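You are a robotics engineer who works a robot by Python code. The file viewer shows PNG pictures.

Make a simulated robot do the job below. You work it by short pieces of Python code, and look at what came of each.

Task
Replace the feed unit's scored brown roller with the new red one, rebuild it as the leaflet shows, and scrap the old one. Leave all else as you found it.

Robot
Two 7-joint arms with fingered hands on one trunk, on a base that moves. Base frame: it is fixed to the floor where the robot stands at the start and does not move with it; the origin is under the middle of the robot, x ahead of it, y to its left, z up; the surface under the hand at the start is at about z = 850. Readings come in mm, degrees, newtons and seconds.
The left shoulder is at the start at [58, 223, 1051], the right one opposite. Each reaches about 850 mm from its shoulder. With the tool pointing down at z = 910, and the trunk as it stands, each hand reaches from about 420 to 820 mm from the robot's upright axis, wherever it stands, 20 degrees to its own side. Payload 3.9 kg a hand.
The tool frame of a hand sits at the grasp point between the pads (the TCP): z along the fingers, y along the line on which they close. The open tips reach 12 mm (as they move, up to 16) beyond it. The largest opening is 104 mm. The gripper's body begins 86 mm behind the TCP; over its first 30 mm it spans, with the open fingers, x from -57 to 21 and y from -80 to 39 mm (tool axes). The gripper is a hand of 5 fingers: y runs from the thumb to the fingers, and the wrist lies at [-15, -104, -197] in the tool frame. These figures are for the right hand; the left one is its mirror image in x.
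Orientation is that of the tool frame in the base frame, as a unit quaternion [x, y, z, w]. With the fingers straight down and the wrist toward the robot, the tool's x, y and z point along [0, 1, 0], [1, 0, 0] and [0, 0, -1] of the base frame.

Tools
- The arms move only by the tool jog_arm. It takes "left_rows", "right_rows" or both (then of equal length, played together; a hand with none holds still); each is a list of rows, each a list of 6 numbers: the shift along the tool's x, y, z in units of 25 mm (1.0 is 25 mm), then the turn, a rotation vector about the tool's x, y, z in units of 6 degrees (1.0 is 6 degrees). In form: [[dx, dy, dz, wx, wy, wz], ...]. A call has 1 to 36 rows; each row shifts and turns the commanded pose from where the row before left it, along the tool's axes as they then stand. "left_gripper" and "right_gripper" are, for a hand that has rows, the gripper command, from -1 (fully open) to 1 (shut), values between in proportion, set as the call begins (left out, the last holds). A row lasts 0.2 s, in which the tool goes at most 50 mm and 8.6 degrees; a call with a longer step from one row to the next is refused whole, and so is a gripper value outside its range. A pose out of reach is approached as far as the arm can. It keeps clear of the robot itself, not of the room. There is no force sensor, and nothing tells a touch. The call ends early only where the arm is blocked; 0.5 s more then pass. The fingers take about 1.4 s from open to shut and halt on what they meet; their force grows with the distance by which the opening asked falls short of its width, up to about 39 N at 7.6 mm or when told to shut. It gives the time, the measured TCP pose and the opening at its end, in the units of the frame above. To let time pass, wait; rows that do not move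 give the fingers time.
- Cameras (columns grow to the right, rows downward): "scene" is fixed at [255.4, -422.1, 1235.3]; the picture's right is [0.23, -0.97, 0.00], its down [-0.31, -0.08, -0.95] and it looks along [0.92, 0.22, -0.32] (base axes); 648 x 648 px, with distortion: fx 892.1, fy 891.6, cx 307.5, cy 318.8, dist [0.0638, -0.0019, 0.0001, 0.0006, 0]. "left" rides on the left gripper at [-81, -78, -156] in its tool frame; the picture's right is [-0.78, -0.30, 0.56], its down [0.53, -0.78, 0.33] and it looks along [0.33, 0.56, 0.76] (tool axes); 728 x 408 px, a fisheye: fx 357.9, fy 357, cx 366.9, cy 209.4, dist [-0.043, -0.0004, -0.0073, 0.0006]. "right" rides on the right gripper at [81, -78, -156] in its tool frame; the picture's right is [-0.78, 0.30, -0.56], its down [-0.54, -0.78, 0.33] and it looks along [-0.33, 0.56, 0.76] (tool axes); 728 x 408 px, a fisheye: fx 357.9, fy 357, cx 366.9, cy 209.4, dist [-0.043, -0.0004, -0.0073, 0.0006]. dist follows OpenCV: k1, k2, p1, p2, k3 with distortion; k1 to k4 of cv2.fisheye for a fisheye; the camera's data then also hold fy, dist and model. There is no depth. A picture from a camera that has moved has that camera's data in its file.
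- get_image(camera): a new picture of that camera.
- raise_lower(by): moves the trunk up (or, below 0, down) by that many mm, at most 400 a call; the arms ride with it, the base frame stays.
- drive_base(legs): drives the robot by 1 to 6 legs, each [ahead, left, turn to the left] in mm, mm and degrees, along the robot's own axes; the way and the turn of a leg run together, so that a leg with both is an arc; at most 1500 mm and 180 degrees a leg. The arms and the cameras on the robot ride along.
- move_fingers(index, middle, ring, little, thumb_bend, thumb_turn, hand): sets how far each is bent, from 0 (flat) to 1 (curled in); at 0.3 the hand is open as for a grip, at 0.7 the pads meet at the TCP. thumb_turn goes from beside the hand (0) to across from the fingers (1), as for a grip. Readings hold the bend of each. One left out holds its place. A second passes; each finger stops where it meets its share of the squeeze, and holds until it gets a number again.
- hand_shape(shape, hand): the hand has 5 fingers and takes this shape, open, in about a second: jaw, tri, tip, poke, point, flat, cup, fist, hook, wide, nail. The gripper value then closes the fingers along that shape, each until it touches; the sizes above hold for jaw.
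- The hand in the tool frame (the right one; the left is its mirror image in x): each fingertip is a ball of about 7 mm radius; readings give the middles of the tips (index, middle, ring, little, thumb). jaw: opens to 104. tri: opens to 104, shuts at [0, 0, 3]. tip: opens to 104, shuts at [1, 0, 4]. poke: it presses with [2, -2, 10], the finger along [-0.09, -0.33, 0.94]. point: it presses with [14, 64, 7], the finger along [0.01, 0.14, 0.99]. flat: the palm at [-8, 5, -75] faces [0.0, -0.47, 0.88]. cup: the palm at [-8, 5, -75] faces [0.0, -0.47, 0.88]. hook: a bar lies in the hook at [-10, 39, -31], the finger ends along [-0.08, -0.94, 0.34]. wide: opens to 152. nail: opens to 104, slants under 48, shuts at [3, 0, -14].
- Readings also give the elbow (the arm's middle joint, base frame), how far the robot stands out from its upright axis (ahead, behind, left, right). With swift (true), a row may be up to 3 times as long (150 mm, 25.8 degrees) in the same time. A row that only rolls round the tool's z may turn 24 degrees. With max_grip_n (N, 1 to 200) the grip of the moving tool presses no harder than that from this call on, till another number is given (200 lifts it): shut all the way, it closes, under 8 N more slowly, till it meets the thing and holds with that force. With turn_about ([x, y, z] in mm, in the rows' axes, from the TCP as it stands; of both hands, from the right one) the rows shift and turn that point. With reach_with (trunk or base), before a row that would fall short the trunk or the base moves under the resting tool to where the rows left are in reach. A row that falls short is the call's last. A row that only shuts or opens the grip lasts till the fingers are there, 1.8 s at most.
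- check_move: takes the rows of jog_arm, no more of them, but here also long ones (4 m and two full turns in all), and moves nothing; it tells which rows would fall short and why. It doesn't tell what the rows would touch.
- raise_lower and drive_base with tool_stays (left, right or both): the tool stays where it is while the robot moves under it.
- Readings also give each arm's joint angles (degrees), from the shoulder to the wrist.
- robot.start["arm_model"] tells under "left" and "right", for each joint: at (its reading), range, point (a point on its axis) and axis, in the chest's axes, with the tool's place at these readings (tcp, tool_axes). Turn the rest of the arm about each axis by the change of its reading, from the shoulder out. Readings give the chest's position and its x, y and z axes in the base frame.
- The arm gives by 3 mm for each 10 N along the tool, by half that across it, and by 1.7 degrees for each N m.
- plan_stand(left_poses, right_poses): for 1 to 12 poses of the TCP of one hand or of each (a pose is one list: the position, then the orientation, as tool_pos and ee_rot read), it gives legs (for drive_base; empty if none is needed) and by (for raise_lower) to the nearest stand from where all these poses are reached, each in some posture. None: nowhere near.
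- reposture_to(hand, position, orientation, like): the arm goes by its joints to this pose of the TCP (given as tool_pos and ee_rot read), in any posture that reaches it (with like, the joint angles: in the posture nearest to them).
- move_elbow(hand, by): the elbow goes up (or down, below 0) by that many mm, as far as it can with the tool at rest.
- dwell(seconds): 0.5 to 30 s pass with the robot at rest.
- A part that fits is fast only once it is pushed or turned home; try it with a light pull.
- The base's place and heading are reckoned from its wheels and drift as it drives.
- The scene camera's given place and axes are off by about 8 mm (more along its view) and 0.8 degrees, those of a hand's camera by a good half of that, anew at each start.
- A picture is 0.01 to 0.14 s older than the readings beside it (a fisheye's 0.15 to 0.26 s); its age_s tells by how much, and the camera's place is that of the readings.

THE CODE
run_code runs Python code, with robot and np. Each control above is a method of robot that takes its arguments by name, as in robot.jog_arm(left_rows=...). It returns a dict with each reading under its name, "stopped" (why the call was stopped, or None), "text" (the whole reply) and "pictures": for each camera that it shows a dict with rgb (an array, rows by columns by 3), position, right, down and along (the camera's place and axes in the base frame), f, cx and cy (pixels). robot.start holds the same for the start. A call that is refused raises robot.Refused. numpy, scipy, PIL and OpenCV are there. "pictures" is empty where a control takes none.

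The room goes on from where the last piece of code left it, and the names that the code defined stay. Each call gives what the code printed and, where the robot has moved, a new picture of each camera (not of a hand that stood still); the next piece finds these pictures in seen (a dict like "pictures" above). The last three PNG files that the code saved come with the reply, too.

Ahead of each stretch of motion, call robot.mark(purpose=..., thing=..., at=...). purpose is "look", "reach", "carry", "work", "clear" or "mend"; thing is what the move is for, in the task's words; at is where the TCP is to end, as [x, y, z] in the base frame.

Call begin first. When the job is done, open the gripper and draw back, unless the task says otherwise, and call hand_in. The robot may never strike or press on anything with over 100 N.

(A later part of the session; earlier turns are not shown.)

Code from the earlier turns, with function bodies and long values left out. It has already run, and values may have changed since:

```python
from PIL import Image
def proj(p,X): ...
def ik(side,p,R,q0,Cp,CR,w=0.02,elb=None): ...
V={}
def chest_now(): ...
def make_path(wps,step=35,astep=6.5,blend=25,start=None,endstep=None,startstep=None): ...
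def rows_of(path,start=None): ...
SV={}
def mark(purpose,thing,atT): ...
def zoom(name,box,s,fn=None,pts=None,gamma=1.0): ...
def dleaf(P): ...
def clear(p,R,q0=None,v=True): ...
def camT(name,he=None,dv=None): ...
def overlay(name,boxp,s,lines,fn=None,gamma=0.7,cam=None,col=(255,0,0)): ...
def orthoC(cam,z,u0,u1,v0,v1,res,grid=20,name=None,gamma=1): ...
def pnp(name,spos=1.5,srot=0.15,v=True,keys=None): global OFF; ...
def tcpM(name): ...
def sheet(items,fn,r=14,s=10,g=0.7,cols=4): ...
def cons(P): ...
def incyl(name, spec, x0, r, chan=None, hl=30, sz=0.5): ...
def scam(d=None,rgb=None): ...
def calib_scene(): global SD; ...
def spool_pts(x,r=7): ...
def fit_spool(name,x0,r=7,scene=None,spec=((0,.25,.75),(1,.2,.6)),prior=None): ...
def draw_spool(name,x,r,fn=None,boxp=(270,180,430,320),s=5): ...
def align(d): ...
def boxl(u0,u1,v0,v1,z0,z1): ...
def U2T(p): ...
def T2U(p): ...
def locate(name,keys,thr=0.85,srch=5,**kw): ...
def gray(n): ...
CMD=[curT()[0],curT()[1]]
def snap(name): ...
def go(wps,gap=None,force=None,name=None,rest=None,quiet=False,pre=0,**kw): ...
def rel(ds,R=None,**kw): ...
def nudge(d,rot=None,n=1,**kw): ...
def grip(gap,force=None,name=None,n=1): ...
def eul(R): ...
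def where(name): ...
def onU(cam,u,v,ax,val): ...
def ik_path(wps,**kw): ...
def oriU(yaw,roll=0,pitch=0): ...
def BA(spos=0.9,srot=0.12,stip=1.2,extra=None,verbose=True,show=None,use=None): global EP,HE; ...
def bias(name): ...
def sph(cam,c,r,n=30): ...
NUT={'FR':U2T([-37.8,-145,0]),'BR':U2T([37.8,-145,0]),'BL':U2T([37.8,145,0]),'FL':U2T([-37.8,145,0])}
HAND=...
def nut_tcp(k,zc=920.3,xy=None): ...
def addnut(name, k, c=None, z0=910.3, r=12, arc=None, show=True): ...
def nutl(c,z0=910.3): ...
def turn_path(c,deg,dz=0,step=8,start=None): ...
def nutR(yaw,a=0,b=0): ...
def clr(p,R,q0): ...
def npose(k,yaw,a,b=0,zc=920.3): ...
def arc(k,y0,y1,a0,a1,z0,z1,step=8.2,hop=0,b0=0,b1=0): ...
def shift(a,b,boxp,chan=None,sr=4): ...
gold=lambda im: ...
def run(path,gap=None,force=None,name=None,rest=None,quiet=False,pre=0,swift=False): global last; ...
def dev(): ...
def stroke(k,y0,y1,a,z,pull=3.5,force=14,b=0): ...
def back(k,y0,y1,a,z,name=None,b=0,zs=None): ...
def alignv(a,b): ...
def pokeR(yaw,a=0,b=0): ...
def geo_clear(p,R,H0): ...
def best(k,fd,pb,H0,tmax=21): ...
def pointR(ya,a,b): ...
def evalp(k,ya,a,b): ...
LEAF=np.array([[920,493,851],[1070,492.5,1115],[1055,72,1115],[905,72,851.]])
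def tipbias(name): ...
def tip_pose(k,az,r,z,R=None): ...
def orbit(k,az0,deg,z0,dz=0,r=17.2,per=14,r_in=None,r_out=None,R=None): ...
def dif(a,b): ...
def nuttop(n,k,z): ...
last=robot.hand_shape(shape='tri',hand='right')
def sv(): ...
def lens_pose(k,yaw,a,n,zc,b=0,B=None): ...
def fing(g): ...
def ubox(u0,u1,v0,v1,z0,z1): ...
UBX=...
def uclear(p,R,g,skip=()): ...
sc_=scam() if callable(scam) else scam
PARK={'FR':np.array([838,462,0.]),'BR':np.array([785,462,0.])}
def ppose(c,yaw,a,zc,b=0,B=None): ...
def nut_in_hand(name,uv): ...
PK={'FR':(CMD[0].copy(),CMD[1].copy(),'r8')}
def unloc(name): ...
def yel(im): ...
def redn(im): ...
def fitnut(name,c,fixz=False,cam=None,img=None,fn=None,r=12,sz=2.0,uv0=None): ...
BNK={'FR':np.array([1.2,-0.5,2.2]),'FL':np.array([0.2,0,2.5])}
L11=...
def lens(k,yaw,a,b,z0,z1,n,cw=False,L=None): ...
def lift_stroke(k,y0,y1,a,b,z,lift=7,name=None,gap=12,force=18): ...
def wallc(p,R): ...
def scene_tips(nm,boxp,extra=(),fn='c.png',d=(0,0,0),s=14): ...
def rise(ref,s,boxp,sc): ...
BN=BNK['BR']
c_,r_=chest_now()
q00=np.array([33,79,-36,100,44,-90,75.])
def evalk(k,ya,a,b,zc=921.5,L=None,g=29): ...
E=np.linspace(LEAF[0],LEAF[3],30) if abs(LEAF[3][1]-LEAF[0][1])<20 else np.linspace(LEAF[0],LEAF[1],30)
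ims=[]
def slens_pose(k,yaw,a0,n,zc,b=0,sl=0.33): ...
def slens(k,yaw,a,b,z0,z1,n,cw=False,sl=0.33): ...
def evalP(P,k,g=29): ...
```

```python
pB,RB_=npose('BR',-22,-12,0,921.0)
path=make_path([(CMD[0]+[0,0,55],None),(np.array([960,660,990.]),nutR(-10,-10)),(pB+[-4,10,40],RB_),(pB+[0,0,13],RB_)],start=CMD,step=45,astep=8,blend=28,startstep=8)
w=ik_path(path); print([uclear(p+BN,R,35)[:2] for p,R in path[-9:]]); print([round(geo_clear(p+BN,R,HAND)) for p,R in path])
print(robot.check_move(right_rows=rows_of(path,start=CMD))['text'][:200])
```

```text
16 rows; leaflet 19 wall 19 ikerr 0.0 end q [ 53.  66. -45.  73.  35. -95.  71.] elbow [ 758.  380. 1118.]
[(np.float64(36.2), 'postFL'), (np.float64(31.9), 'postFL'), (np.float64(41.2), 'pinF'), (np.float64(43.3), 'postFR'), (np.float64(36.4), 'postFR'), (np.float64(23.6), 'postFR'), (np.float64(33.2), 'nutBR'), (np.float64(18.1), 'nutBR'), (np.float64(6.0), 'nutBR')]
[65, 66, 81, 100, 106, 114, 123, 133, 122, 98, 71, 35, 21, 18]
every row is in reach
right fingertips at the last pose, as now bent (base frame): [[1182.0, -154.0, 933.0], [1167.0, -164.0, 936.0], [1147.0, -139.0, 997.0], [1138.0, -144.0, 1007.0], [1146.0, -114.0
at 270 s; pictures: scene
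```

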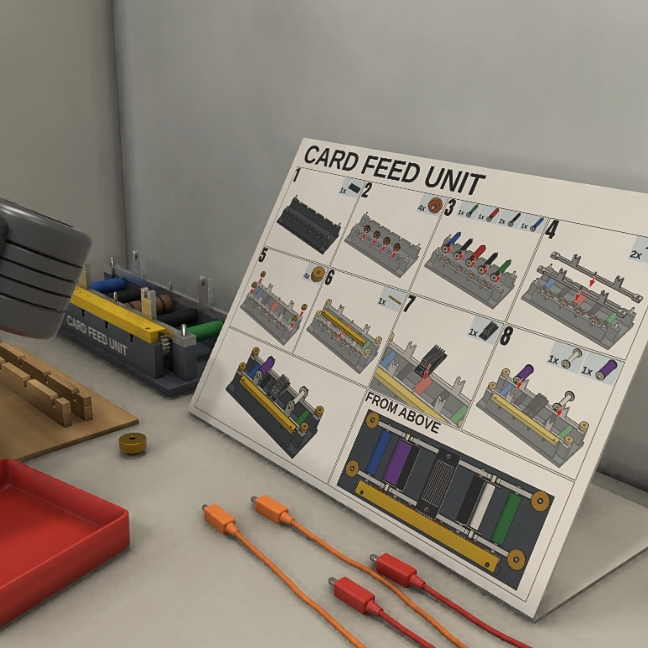

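```python
path=make_path([(CMD[0]+[0,0,55],None),(np.array([960,660,990.]),nutR(-10,-10)),(pB+[-4,14,42],RB_),(pB+[0,0,13],RB_)],start=CMD,step=38,astep=8,blend=28,startstep=8,endstep=5)
assert min(geo_clear(p+BN,R,HAND) for p,R in path)>15
mark('reach','back right thumb nut',pB)
run(path,gap=34,name='c0')
p,R=where('c0')
c=fitnut('c0',[*NUT['BR'][:2],924.9],fixz=True,fn='b.png'); print('true-cmd',np.r_[NUT['BR'][:2],924.9]-c+p-CMD[0])
print('leaflet',shift(SV['r0'],SV['c0'],(305,150,400,200),None,sr=3))
scene_tips('c0',(180,260,260,330),nutl(NUT['BR']),s=12)
```

```text
t 274.4 TCP [1032.25  552.82  938.3 ] yaw/roll/pitch [-22.72 -10.87   4.65] gap 34.8 stopped None
  q [51.7, 66.5, -43.9, 74.3, 34.5, -95.3, 70.5] elbow [ 761.87  380.42 1119.2 ] chest [ 244.35  548.8  1199.3 ]
  tips [[9.0, 23.9, 4.2], [-9.1, 24.6, 3.7], [-25.1, -7.2, -56.4], [-36.7, -7.9, -62.2], [0.0, -25.1, 2.6]] [0.56, 0.57, 0.95, 0.96, 0.56, 1.0]
  read-cmd [ 0.5  -0.49  1.32] [0.22 0.05 0.16]
c0 true [1032.25  552.82  938.3 ] [-22.72 -10.87   4.65] true-cmd [ 0.5  -0.49  1.32] [0.22 0.05 0.16]
c0 nut top at [1031.16  549.95  924.9 ] n 64 mad 0.07
true-cmd [2.21 1.07 1.32]
leaflet (0.0, 0.0, 1.0)
at 274 s; pictures: scene, right, b.png, c.png
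```

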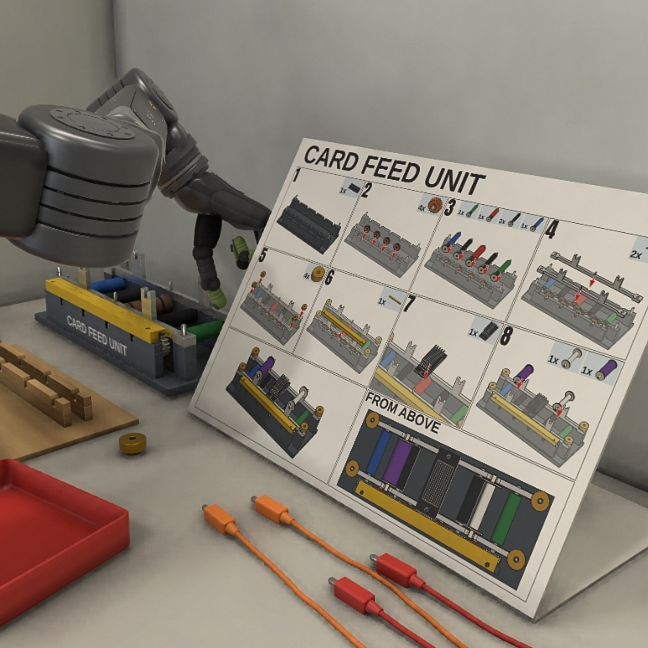

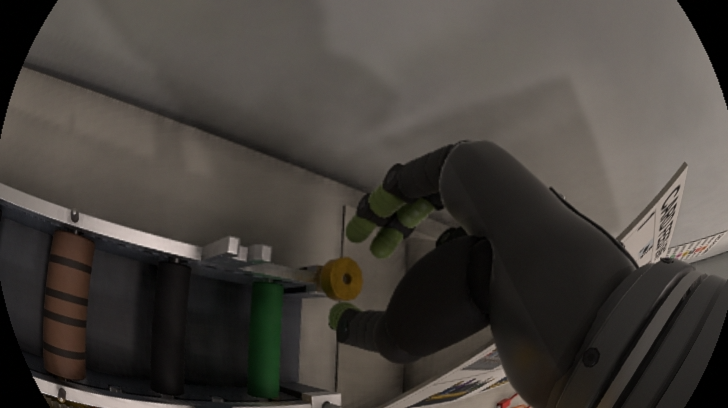

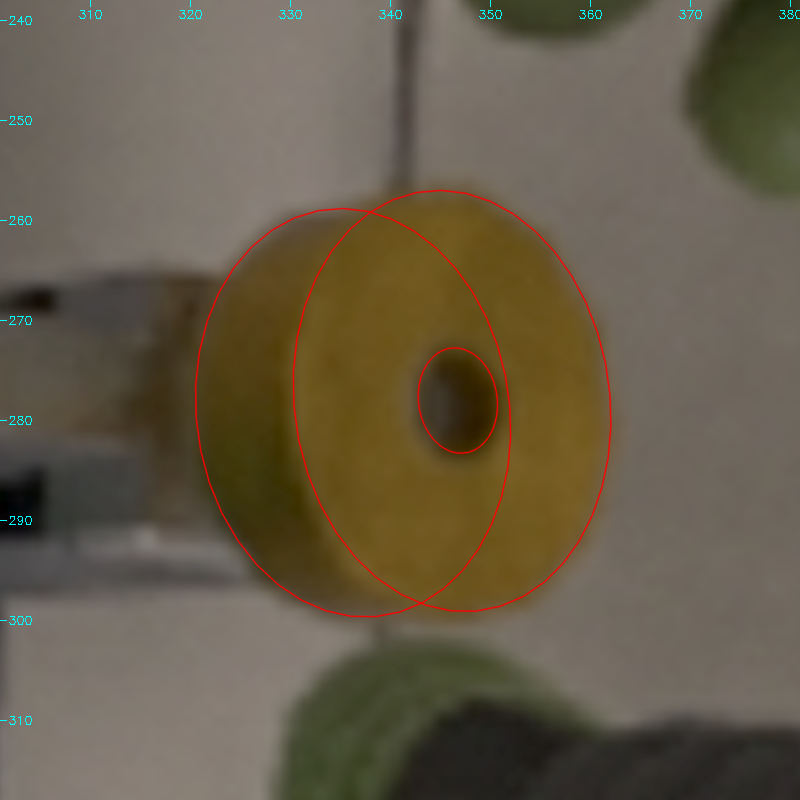

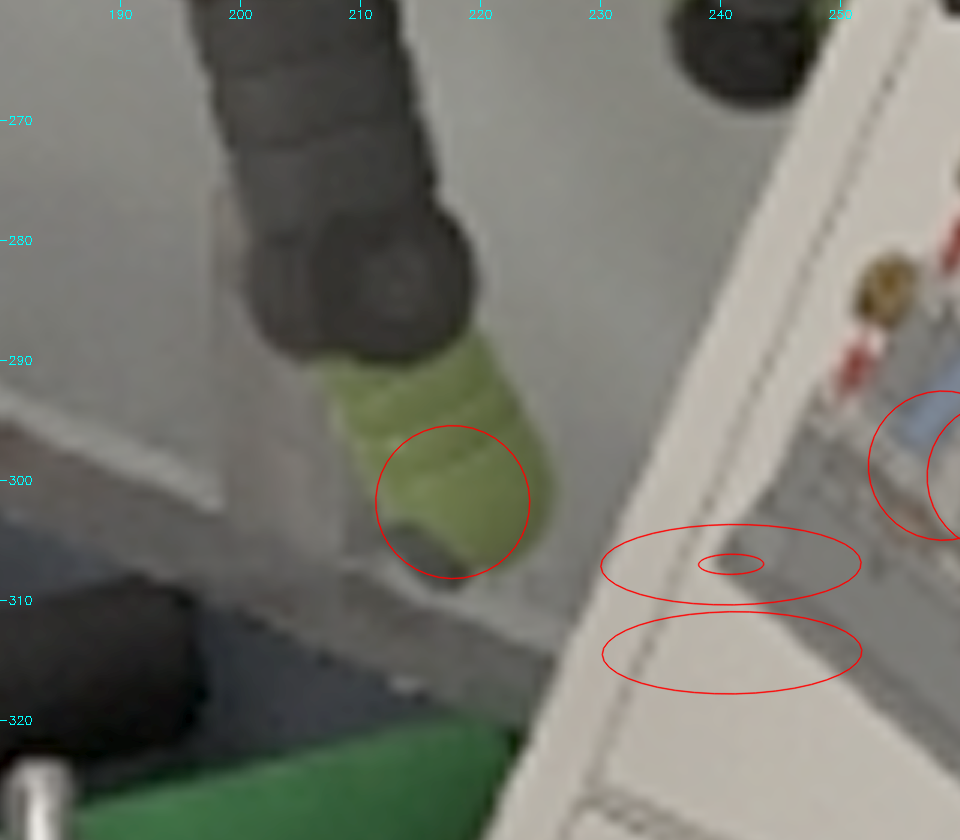

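```python
BNK['BR']=np.array([2.0,0.8,2.0]); BN=BNK['BR']
go([npose('BR',-22,-12,0,920.8)],step=10,endstep=3,quiet=True)
mark('work','back right thumb nut',npose('BR',3,-12,0,923)[0])
run(arc('BR',-22,8,-12,-12,920.8,921,step=10),gap=10,force=18,pre=3,swift=True,quiet=True)
print(last['right_finger_gap'],last['right_fingertips'],dev())
P=slens('BR',3,-12,0,921.0,921.9,3); P[0]=slens_pose('BR',3,-12,(-9,-8),921.0)
P=[slens_pose('BR',5,-12,(-8,0),921.0)]+P; print(evalP(P[:12],'BR'))
run(P,gap=29,pre=2,quiet=True); snap('c1')
print('leaflet',shift(SV['r0'],SV['c1'],(305,150,400,200),None,sr=3))
zoom('c1',(290,200,430,330),7,'b.png',gamma=0.7)
```

```text
16.8 [[10.1, 13.9, 4.8], [-9.9, 13.4, 2.9], [-25.3, -4.1, -66.1], [-37.1, -4.7, -70.1], [0.0, -16.2, 1.8]] [-0.09  0.22  1.22]
leaf 21 (s7) arm 93 post 26 blk 2.1 wall 23 err 0.0 guard 35.1 q [ 38.  74. -36.  82.  43. -74.  57.]
leaflet (0.0, 0.0, 1.0)
at 287 s; pictures: scene, right, b.png
```

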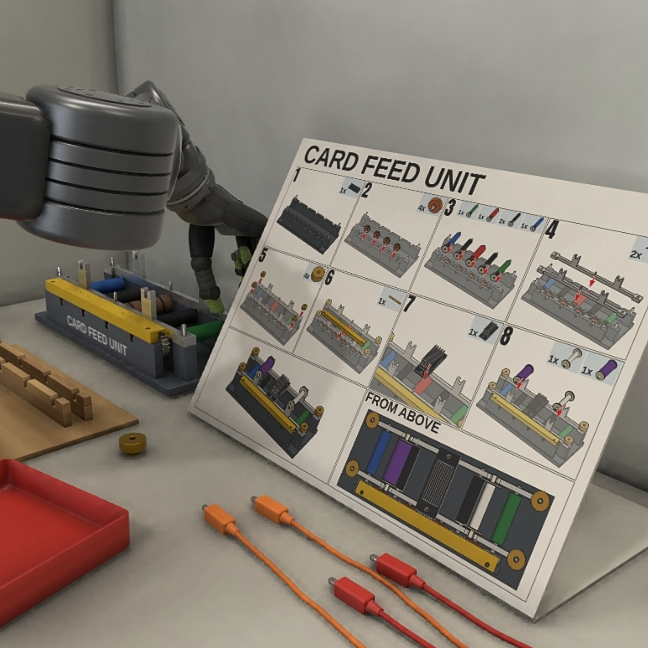

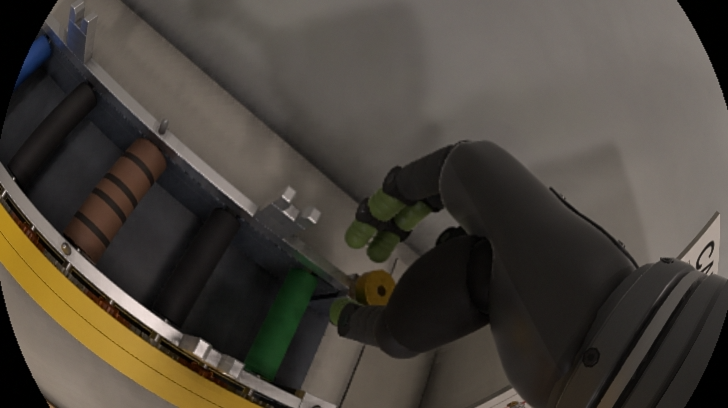

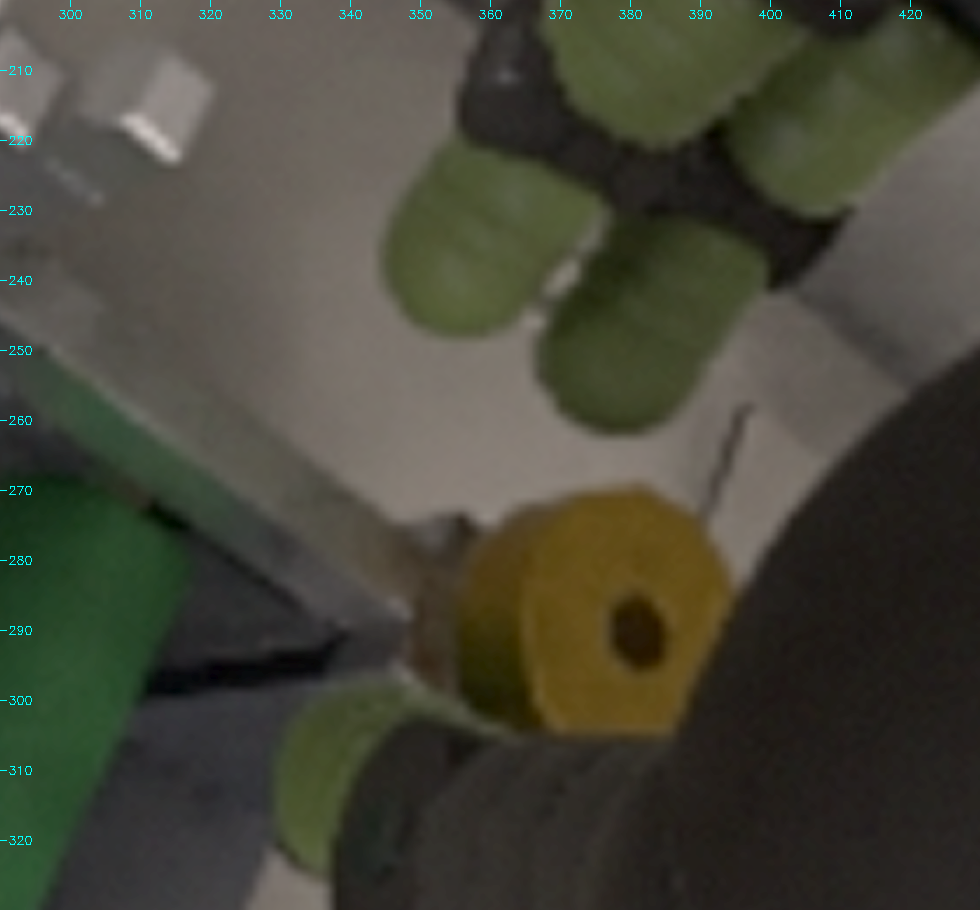

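```python
def hrise(a,b,nb=(355,270,388,302),sb=(305,262,345,300),sc=1.2):
    s1=shift(V[a][0],V[b][0],nb,None,sr=9); s2=shift(V[a][0],V[b][0],sb,None,sr=9); print(s1,s2,'rise ~%.2f'%((s1[0]-s2[0])/sc)); return (s1[0]-s2[0])/sc
run(slens('BR',3,-12,0,921.9,922.9,3),quiet=True,name='c2'); r2_=hrise('c1','c2')
print(proj(camT('c2'),[*NUT['BR'][:2],926])-proj(camT('c2'),[*NUT['BR'][:2],925]))
Image.fromarray(np.hstack([zoom(n,(310,240,410,320),7,gamma=0.7) for n in ('c1','c2')])).save('b.png')
```

```text
(1.15, -1.02, 0.97) (-0.29, -0.7, 0.98) rise ~1.20
[[ 1.2  -0.22]]
at 294 s; pictures: scene, b.png
```

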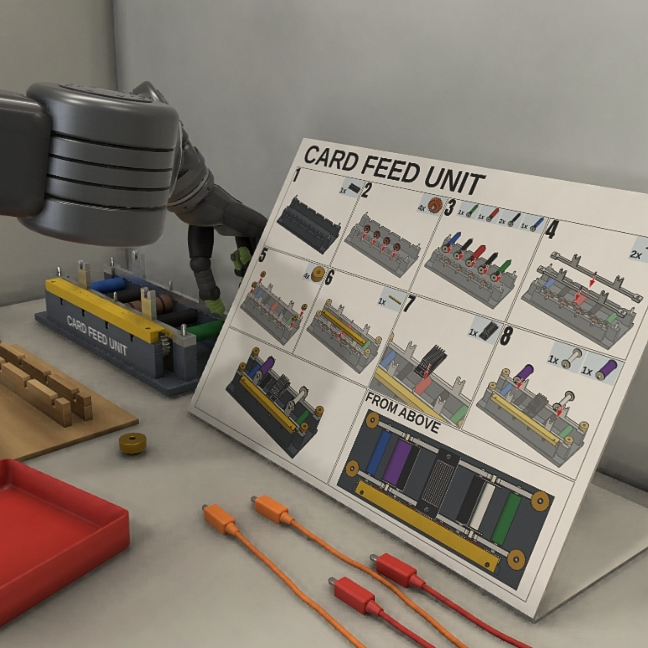

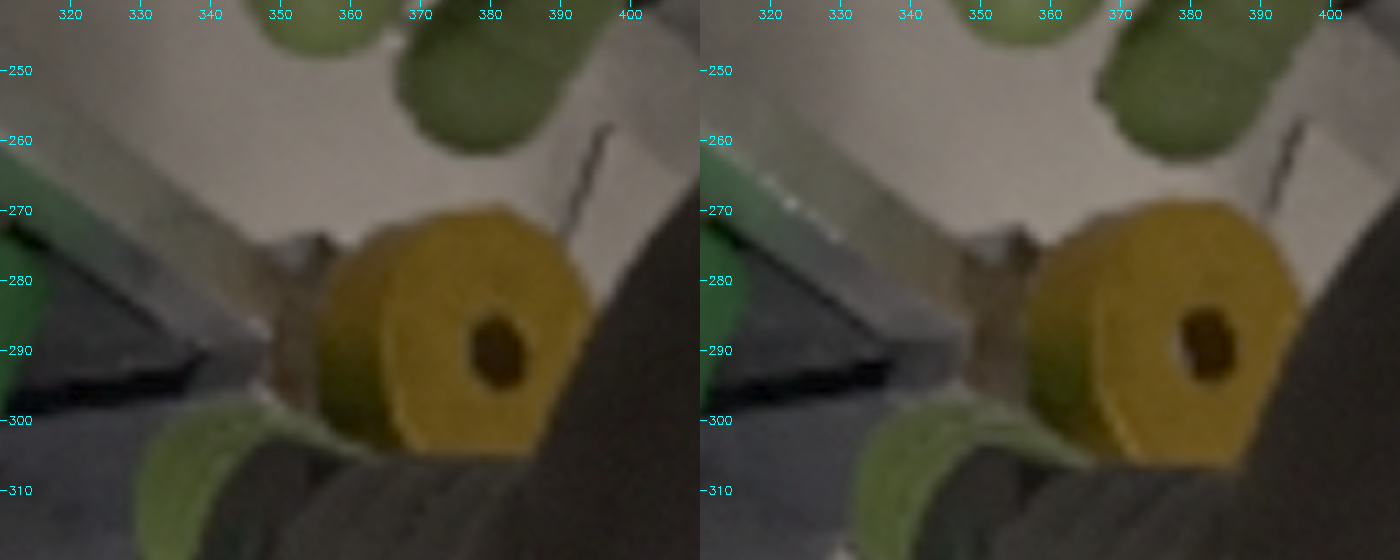

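```python
P=slens('BR',3,-12,0,922.9,923.4,2)+[slens_pose('BR',0,-12,(-8,0),923)]+arc('BR',-5,-25,-12,-12,922.5,922,step=12)
print(evalP(P[-4:],'BR'))
run(P,swift=True,quiet=True)
lift_stroke('BR',-25,32,-12,0,922,lift=6,name='c3',gap=10)
print('leaflet',shift(SV['r0'],SV['c3'],(305,150,400,200),None,sr=3))
zoom('c3',(290,200,430,330),7,'b.png',gamma=0.7); X=nut_in_hand('c3',(362,272))
```

```text
leaf 20 (s3) arm 104 post 39 blk 8.3 wall 33 err 0.0 guard 46.5 q [ 49.  63. -39.  72.  30. -97.  71.]
t 302.7 TCP [1031.14  550.22  931.8 ] yaw/roll/pitch [ 32.06 -10.34  -6.46] gap 16.2 stopped None
  q [38.1, 85.7, -45.3, 86.3, 58.2, -52.7, 29.9] elbow [ 736.26  292.68 1175.7 ] chest [ 244.26  546.67 1199.6 ]
  tips [[8.5, 14.3, 3.7], [-8.7, 12.5, 3.1], [-25.3, -5.0, -65.3], [-36.9, -5.3, -70.9], [0.7, -16.6, 3.4]] [0.64, 0.66, 1.0, 1.0, 0.63, 1.0]
  read-cmd [ 1.4  -1.17  0.32] [-0.13 -0.13 -0.07]
leaflet (0.0, 0.0, 1.0)
top centre [1032.2  550.3  932.6] rel to pad centre [0.4 1.1 6.3] tool [-0.7  0.9 -0.7]
at 303 s; pictures: scene, right, b.png
```

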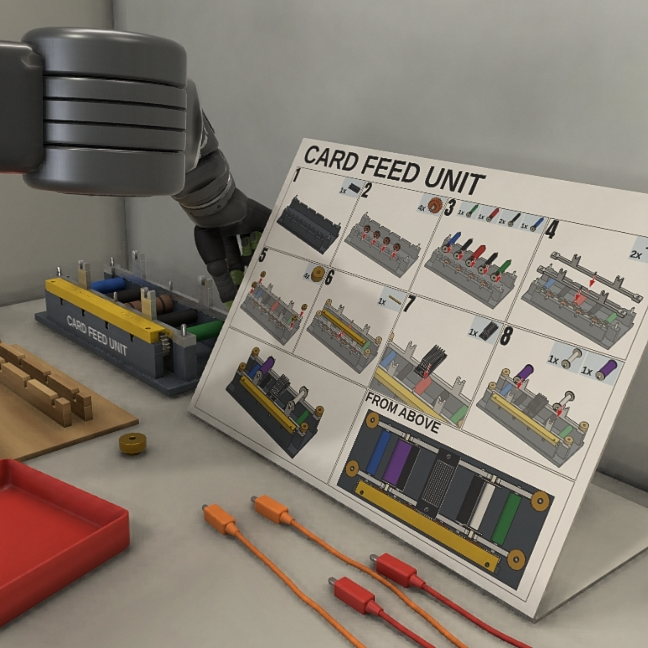

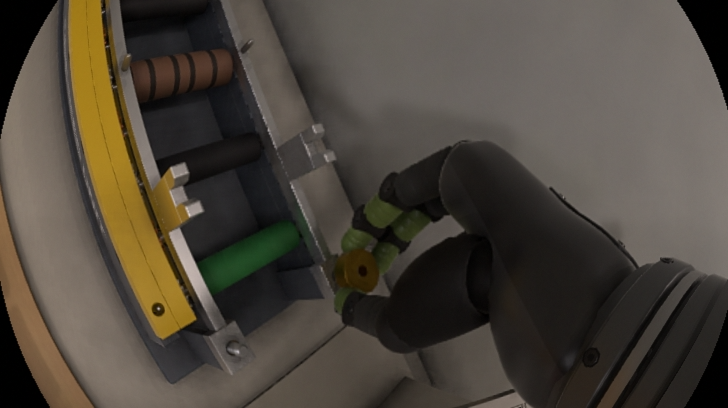

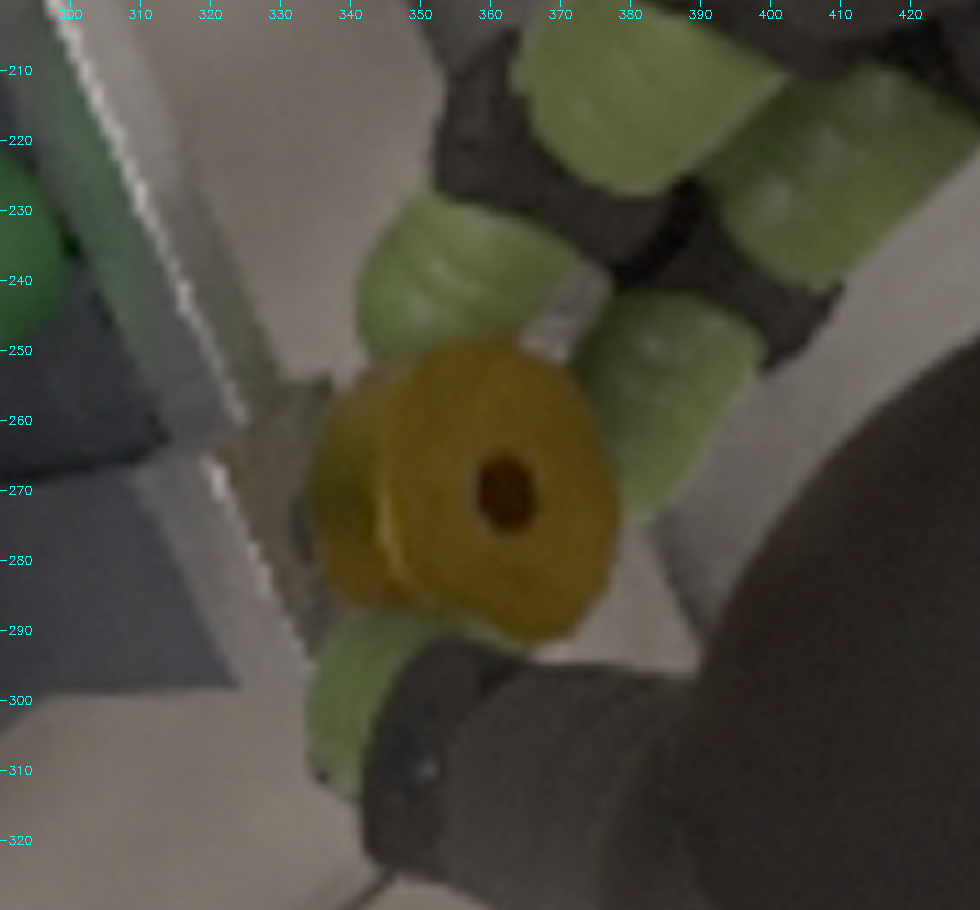

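```python
locate('c3',['gholeR','gBR','gFR','pinF','baseFR']); p,R=where('c3')
for z in (927.8,932): 
    print(z,proj(camT('c3'),[*NUT['BR'][:2],z]))
blk=[U2T([37.8+a_,-145+b_,910.3]) for a_,b_ in ((-8,10),(8,10),(8,-10),(-8,-10),(-8,10))]
overlay('c3',(300,230,400,320),10,nutl(NUT['BR'],913.2)+[np.array(blk)],'b.png')
```

```text
{'gholeR': 0.93, 'gBR': 0.95, 'gFR': 0.96, 'pinF': 0.45, 'baseFR': 0.98}
c3 dv [ 0.8   0.    2.36  0.29  0.08 -0.16] TCP(model) [1031.6   550.55  933.71] off [0.46 0.33 1.91] {'gholeR': (-0.9, -0.5), 'gBR': (0.5, 0.9), 'gFR': (1.1, 0.0), 'baseFR': (-0.8, -0.3)}
c3 true [1031.6   550.55  933.71] [ 31.86 -10.07  -6.35] true-cmd [ 1.86 -0.83  2.24] [ 0.16 -0.04 -0.23]
927.8 [[352.83 271.63]]
932 [[358.2  270.85]]
at 303 s; pictures: b.png
```

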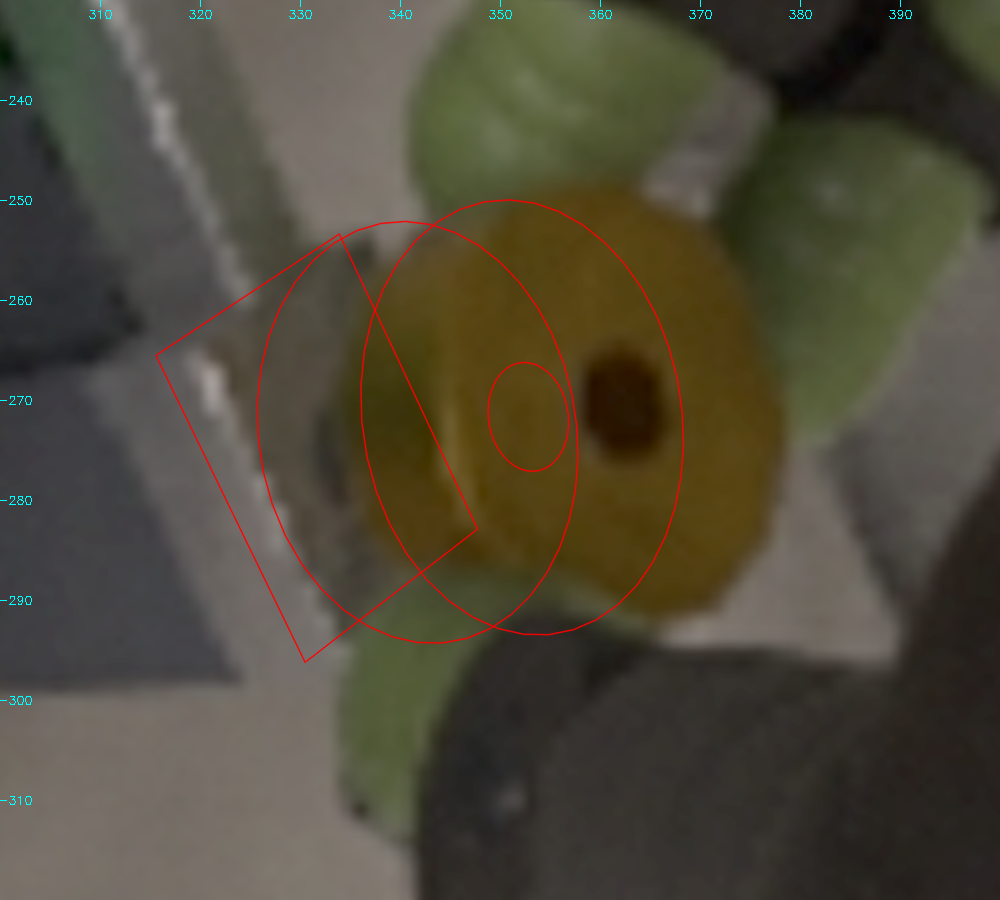

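```python
unloc('c3')
pH,RH=ppose(PARK['BR'],0,-12,859.6,B=np.array([1,-1,2.2]))
path=make_path([(CMD[0]+[0,0,24],None),(np.array([975,570,965.]),nutR(20,-12)),(np.array([880,535,950.]),nutR(10,-12)),(pH+[0,0,36],RH),(pH,RH)],start=CMD,step=36,astep=8,blend=20,startstep=6,endstep=3)
w=ik_path(path); cl=[uclear(p+BN,R,20,('nutBR','nutFR'))[0] for p,R in path]; print(cl,[round(geo_clear(p+BN,R,HAND)) for p,R in path]); assert w[0]>14 and min(cl)>8
mark('carry','back right thumb nut',pH)
run(path,quiet=True)
mark('clear','back right thumb nut',CMD[0]+[0,0,40])
grip(35,name='c4',n=3); PK['BR']=(CMD[0].copy(),CMD[1].copy(),'c4')
zoom('c4',(290,200,430,330),7,'b.png',gamma=0.7)
print('leaflet',shift(SV['r0'],SV['c4'],(305,150,400,200),None,sr=3))
```

```text
12 rows; leaflet 24 wall 33 ikerr 0.0 end q [ 27. 101. -68. 136.  29. -77. 112.] elbow [ 706.  249. 1239.]
[np.float64(18.3), np.float64(32.2), np.float64(30.0), np.float64(34.1), np.float64(32.5), np.float64(33.1), np.float64(47.9), np.float64(66.3), np.float64(89.1), np.float64(114.9), np.float64(127.8), np.float64(127.9), np.float64(127.9)] [23, 29, 38, 41, 46, 64, 76, 82, 93, 108, 109, 101, 98]
t 307.6 TCP [786.07 463.87 863.7 ] yaw/roll/pitch [ -0.25 -11.76  -0.18] gap 36.7 stopped None
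  q [28.2, 101.6, -69.1, 136.3, 28.8, -76.6, 111.8] elbow [ 705.38  250.78 1241.5 ] chest [ 243.56  546.79 1197.6 ]
  tips [[9.4, 29.8, 3.3], [-9.6, 24.7, 3.9], [-25.1, -6.9, -55.9], [-36.9, -8.0, -62.5], [0.1, -25.9, 2.9]] [0.53, 0.57, 0.95, 0.96, 0.56, 1.0]
  read-cmd [ 2.66 -0.3   0.82] [ 0.24 -0.24  0.2 ]
leaflet (0.0, 0.0, 1.0)
at 308 s; pictures: scene, right, b.png
```

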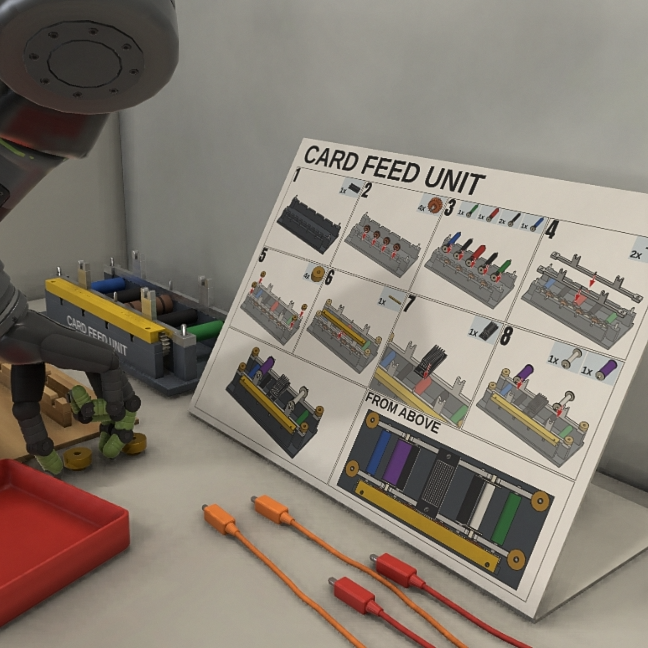

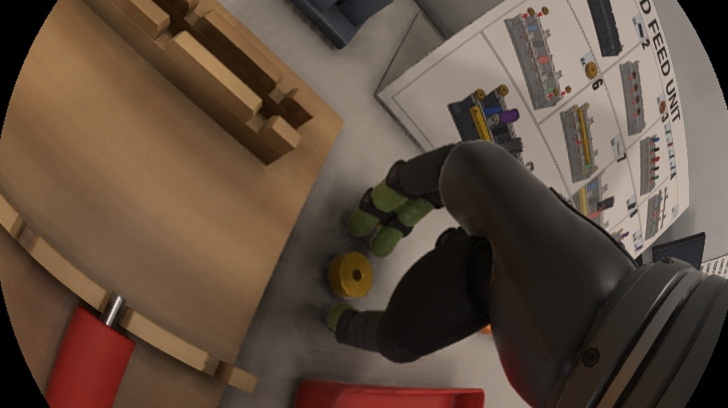

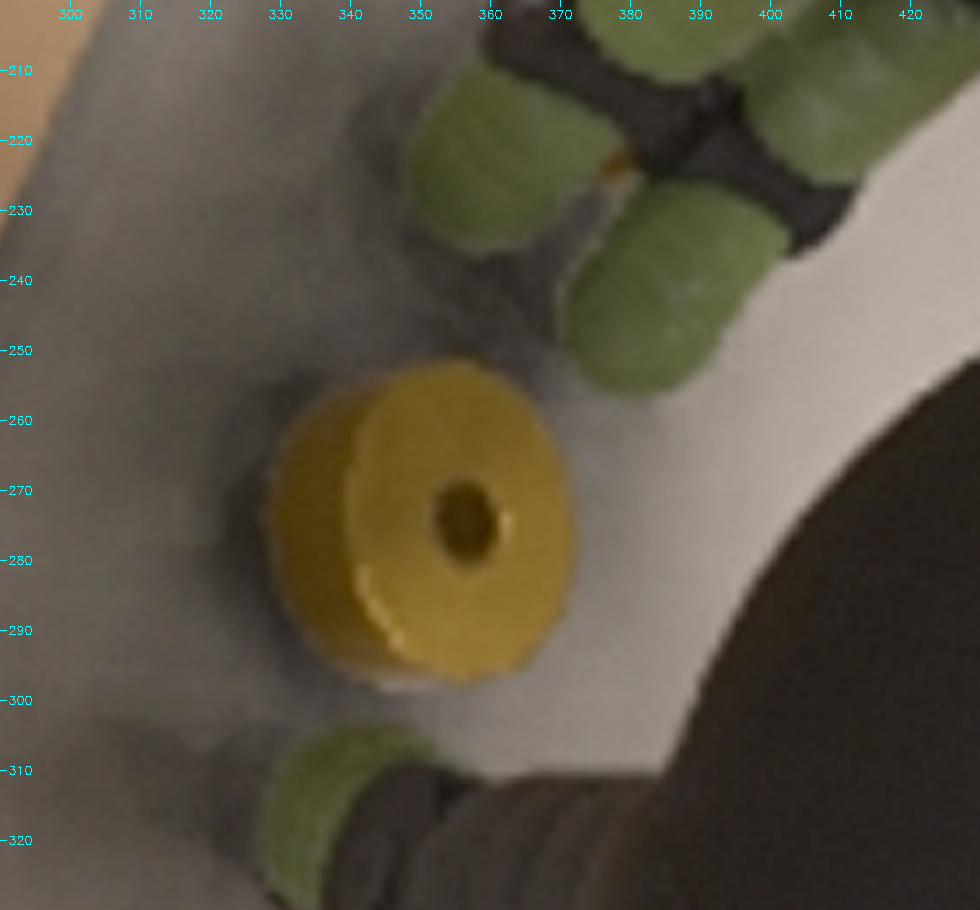

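```python
print(list(V.keys()))
ims=[orthoC(camT(n),850,520,940,420,960,0.75,grid=40,gamma=0.7) for n in ('h4','p3','b4','c4')]
Image.fromarray(np.vstack([np.hstack(ims[:2]),np.hstack(ims[2:])])).save('a.png')
for p in ((572,650,864),(572,600,864),(572,720,864),(760,590,884),(745,700,884)):
    P=[(np.array(p,float),nutR(0))]
    print(p,robot.check_move(right_rows=rows_of([(CMD[0]+[0,0,80],CMD[1]),(np.array(p)+[0,0,80.],nutR(0))]+P,start=CMD))['text'][:120].replace('\n',' '))
    clear(P[0][0],P[0][1],list(q00))
print({k:last[k] for k in last if 'stand' in k or 'out' in k})
```

```text
['v1', 'v2', 'v2b', 'v3', 'v4', 'p0', 'p1', 'p1b', 'p2', 'p3', 'p4', 'p5', 'w0', 'w1', 'w2', 'w3', 'w4', 'w5', 'w6', 'h0', 'h0b', 'h1', 'h2', 'h3', 'h4', 'h5', 'g0', 'g1', 'g2', 'g3', 'n0', 'n1', 'n2', 'n3', 'n4', 'n5', 'n6', 'n7', 'n8', 'n9', 'n10', 'n11_0', 'n12', 'o0', 'o1', 'o2', 'r0', 'r1', 'r2', 'r3', 'r4', 'r5', 'r6', 'r7', 'r8', 'f0', 'f1', 'f2', 'f3', 'f4', 'f5', 'f6', 'f7', 'f8', 'f9', 'f10', 'b0', 'b3', 'b4', 'c0', 'c1', 'c2', 'c3', 'c4']
(572, 650, 864) right hand would fall short: row 2, 3 (row 2: joint 4 at its end (1 is at the shoulder); short by 271.0 mm and 12.0 degr
p [572. 650. 864.] q [  81.   36. -119.  142.   49. -113.  167.] err 9.8 elb [ 748.  566. 1138.] leaf hand 330 arm 232 wall 183
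(572, 600, 864) right hand would fall short: row 2, 3 (row 2: joint 4 at its end (1 is at the shoulder); short by 242.0 mm and 12.0 degr
p [572. 600. 864.] q [  79.   36. -124.  142.   47. -113.  170.] err 43.3 elb [ 748.  559. 1126.] leaf hand 312 arm 225 wall 233
(572, 720, 864) right hand would fall short: row 2, 3 (row 2: joint 4 at its end (1 is at the shoulder); short by 318.0 mm and 11.0 degr
p [572. 720. 864.] q [  79.   32. -110.  132.   52. -113.  159.] err 0.0 elb [ 737.  587. 1131.] leaf hand 366 arm 244 wall 113
(760, 590, 884) every row is in reach right fingertips at the last pose, as now bent (base frame): [[989.0, 38.0, 881.0], [976.0, 26.0, 
p [760. 590. 884.] q [ 19.  82. -43. 137.  32. -93. 111.] err 0.0 elb [ 729.  288. 1142.] leaf hand 155 arm 236 wall 243
(745, 700, 884) every row is in reach right fingertips at the last pose, as now bent (base frame): [[1040.0, 137.0, 881.0], [1026.0, 125
p [745. 700. 884.] q [  34.   54.  -46.  125.   24. -111.  100.] err 0.0 elb [ 727.  400. 1032.] leaf hand 227 arm 186 wall 133
{"right joints allow a turn about the tool's z of": [80.0, -360.0], 'stands out': [275.0, 361.0, 383.0, 618.0]}
at 308 s; pictures: scene, a.png
```

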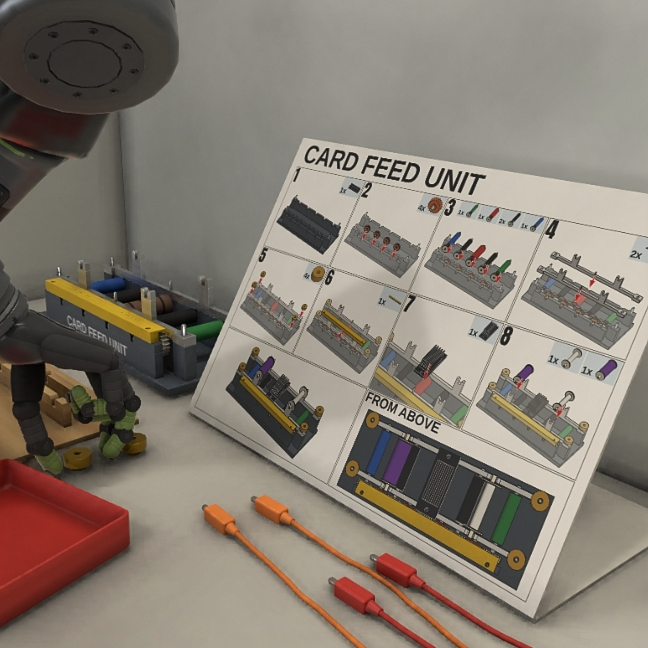

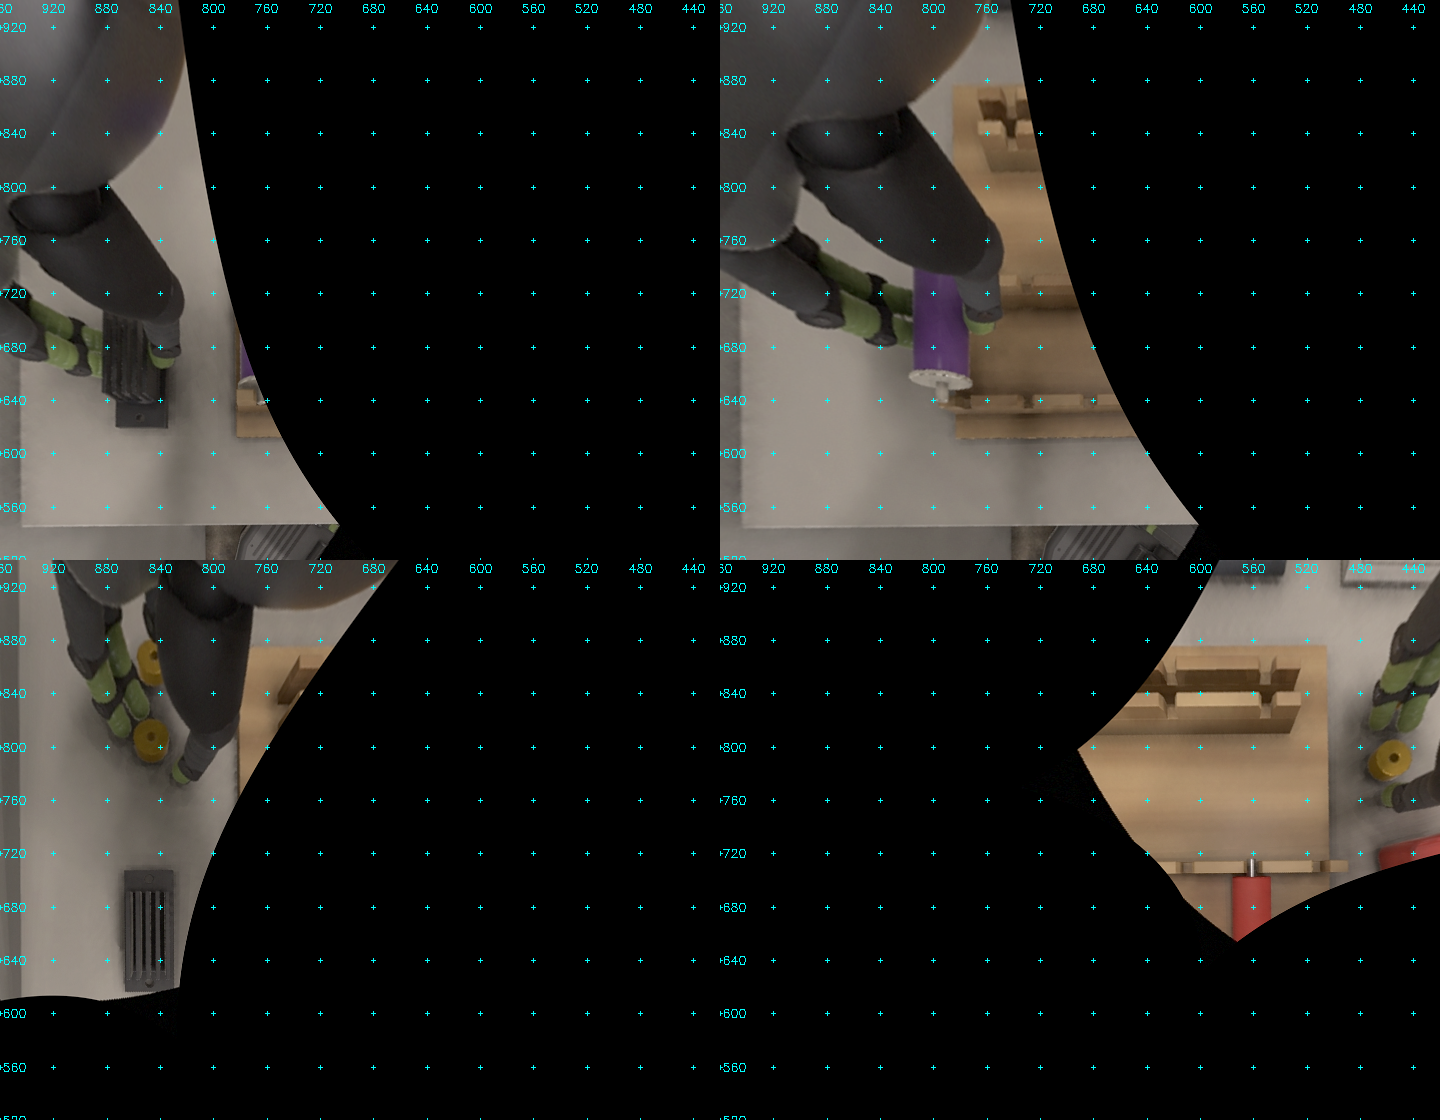

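```python
NUT['pFR']=U2T([-38,-75,0]); NUT['pBR']=U2T([38,-75,0]); print(NUT['pFR'],NUT['pBR'])
BN=np.array([1.4,-0.2,2.0])
pG,RG_=npose('pFR',0,0,0,927.5)
path=make_path([(CMD[0]+[0,0,50],None),(np.array([900,590,965.]),nutR(0,-3)),(pG+[0,0,42],RG_),(pG,RG_)],start=CMD,step=38,astep=8,blend=22,startstep=8,endstep=4)
w=ik_path(path); cl=[uclear(p+BN,R,22,('nutBR','nutFR'))[:2] for p,R in path]; print(cl[-8:]); assert w[0]>14 and min(c[0] for c in cl)>2
mark('reach','front rail',pG)
run(path[:3],quiet=True) if False else None
run(path,gap=None,name=None,quiet=True) if False else None
print(len(path),[p.round(0) for p,R in path])
```

```text
[957.61 622.1    0.  ] [1033.61  621.5     0.  ]
11 rows; leaflet 73 wall 97 ikerr 0.0 end q [ 45.  77. -48.  99.  44. -79.  78.] elbow [ 746.  324. 1140.]
[(np.float64(68.1), 'guard'), (np.float64(49.5), 'guard'), (np.float64(40.0), 'guard'), (np.float64(23.2), 'postFR'), (np.float64(16.0), 'postFR'), (np.float64(9.9), 'postFR'), (np.float64(6.7), 'postFR'), (np.float64(5.4), 'guard')]
12 [array([783., 464., 874.]), array([784., 464., 895.]), array([794., 475., 917.]), array([816., 500., 928.]), array([840., 525., 938.]), array([863., 550., 948.]), array([886., 575., 959.]), array([912., 597., 967.]), array([942., 614., 971.]), array([955., 622., 958.]), array([956., 622., 939.]), array([956., 622., 931.])]
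at 308 s; pictures: none, as the robot has not moved
```

```python
assert min(uclear(p+BN,R,36,('nutBR','nutFR'))[0] for p,R in path)>3
run(path,name='d0')
KU=['gholeL','gholeR','gBL','gFL','gBR','gFR','pinF','baseFL','baseFR','rackBL','rackBR']
locate('d0',KU); p,R=where('d0'); print('pad centre',p+R@[0,0.6,5.6],NUT['pFR'])
def ubl(k):
    lo,hi=UBX[k]; c=[U2T([x,y,z]) for z in (lo[2],hi[2]) for x,y in ((lo[0],lo[1]),(hi[0],lo[1]),(hi[0],hi[1]),(lo[0],hi[1]))]
    return [np.linspace(c[i],c[j],8) for i,j in ((4,5),(5,6),(6,7),(7,4),(0,4),(1,5),(2,6),(3,7))]
overlay('d0',(290,190,430,340),7,ubl('postFR'),'b.png')
scene_tips('d0',(115,265,195,335),ubl('postFR'),s=12)
```

```text
t 310.5 TCP [954.86 621.98 932.7 ] yaw/roll/pitch [-0.33  0.05 -0.15] gap 35.5 stopped None
  q [42.4, 76.8, -45.4, 99.6, 43.5, -78.9, 77.9] elbow [ 746.59  323.31 1143.5 ] chest [ 244.04  547.86 1202.5 ]
  tips [[8.3, 24.6, 4.7], [-9.6, 24.7, 3.9], [-24.6, -7.1, -54.5], [-36.9, -8.0, -62.5], [0.1, -25.9, 2.9]] [0.57, 0.56, 0.95, 0.96, 0.57, 1.0]
  read-cmd [-0.75 -0.32  1.6 ] [ 0.05 -0.15  0.12]
{'gholeL': 0.94, 'gholeR': 0.4, 'gBL': 0.86, 'gFL': 0.91, 'gBR': 0, 'gFR': 0, 'pinF': 0.42, 'baseFL': 0.98, 'baseFR': 0.99, 'rackBL': 0.97}
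d0 dv [ 2.5   0.08  1.79  0.09  0.25 -0.01] TCP(model) [956.69 622.29 934.03] off [1.82 0.3  1.33] {'gholeL': (0.2, -0.8), 'baseFL': (0.2, 0.6), 'rackBL': (-0.5, 0.5), 'gFL': (0.1, 0.3), 'gBL': (0.1, -0.4), 'baseFR': (-0.2, -0.1)}
d0 true [956.69 622.29 934.03] [-0.34  0.14  0.09] true-cmd [ 1.08 -0.02  2.93] [0.14 0.09 0.11]
pad centre [957.28 622.3  928.43] [957.61 622.1    0.  ]
at 311 s; pictures: scene, right, b.png, c.png
```

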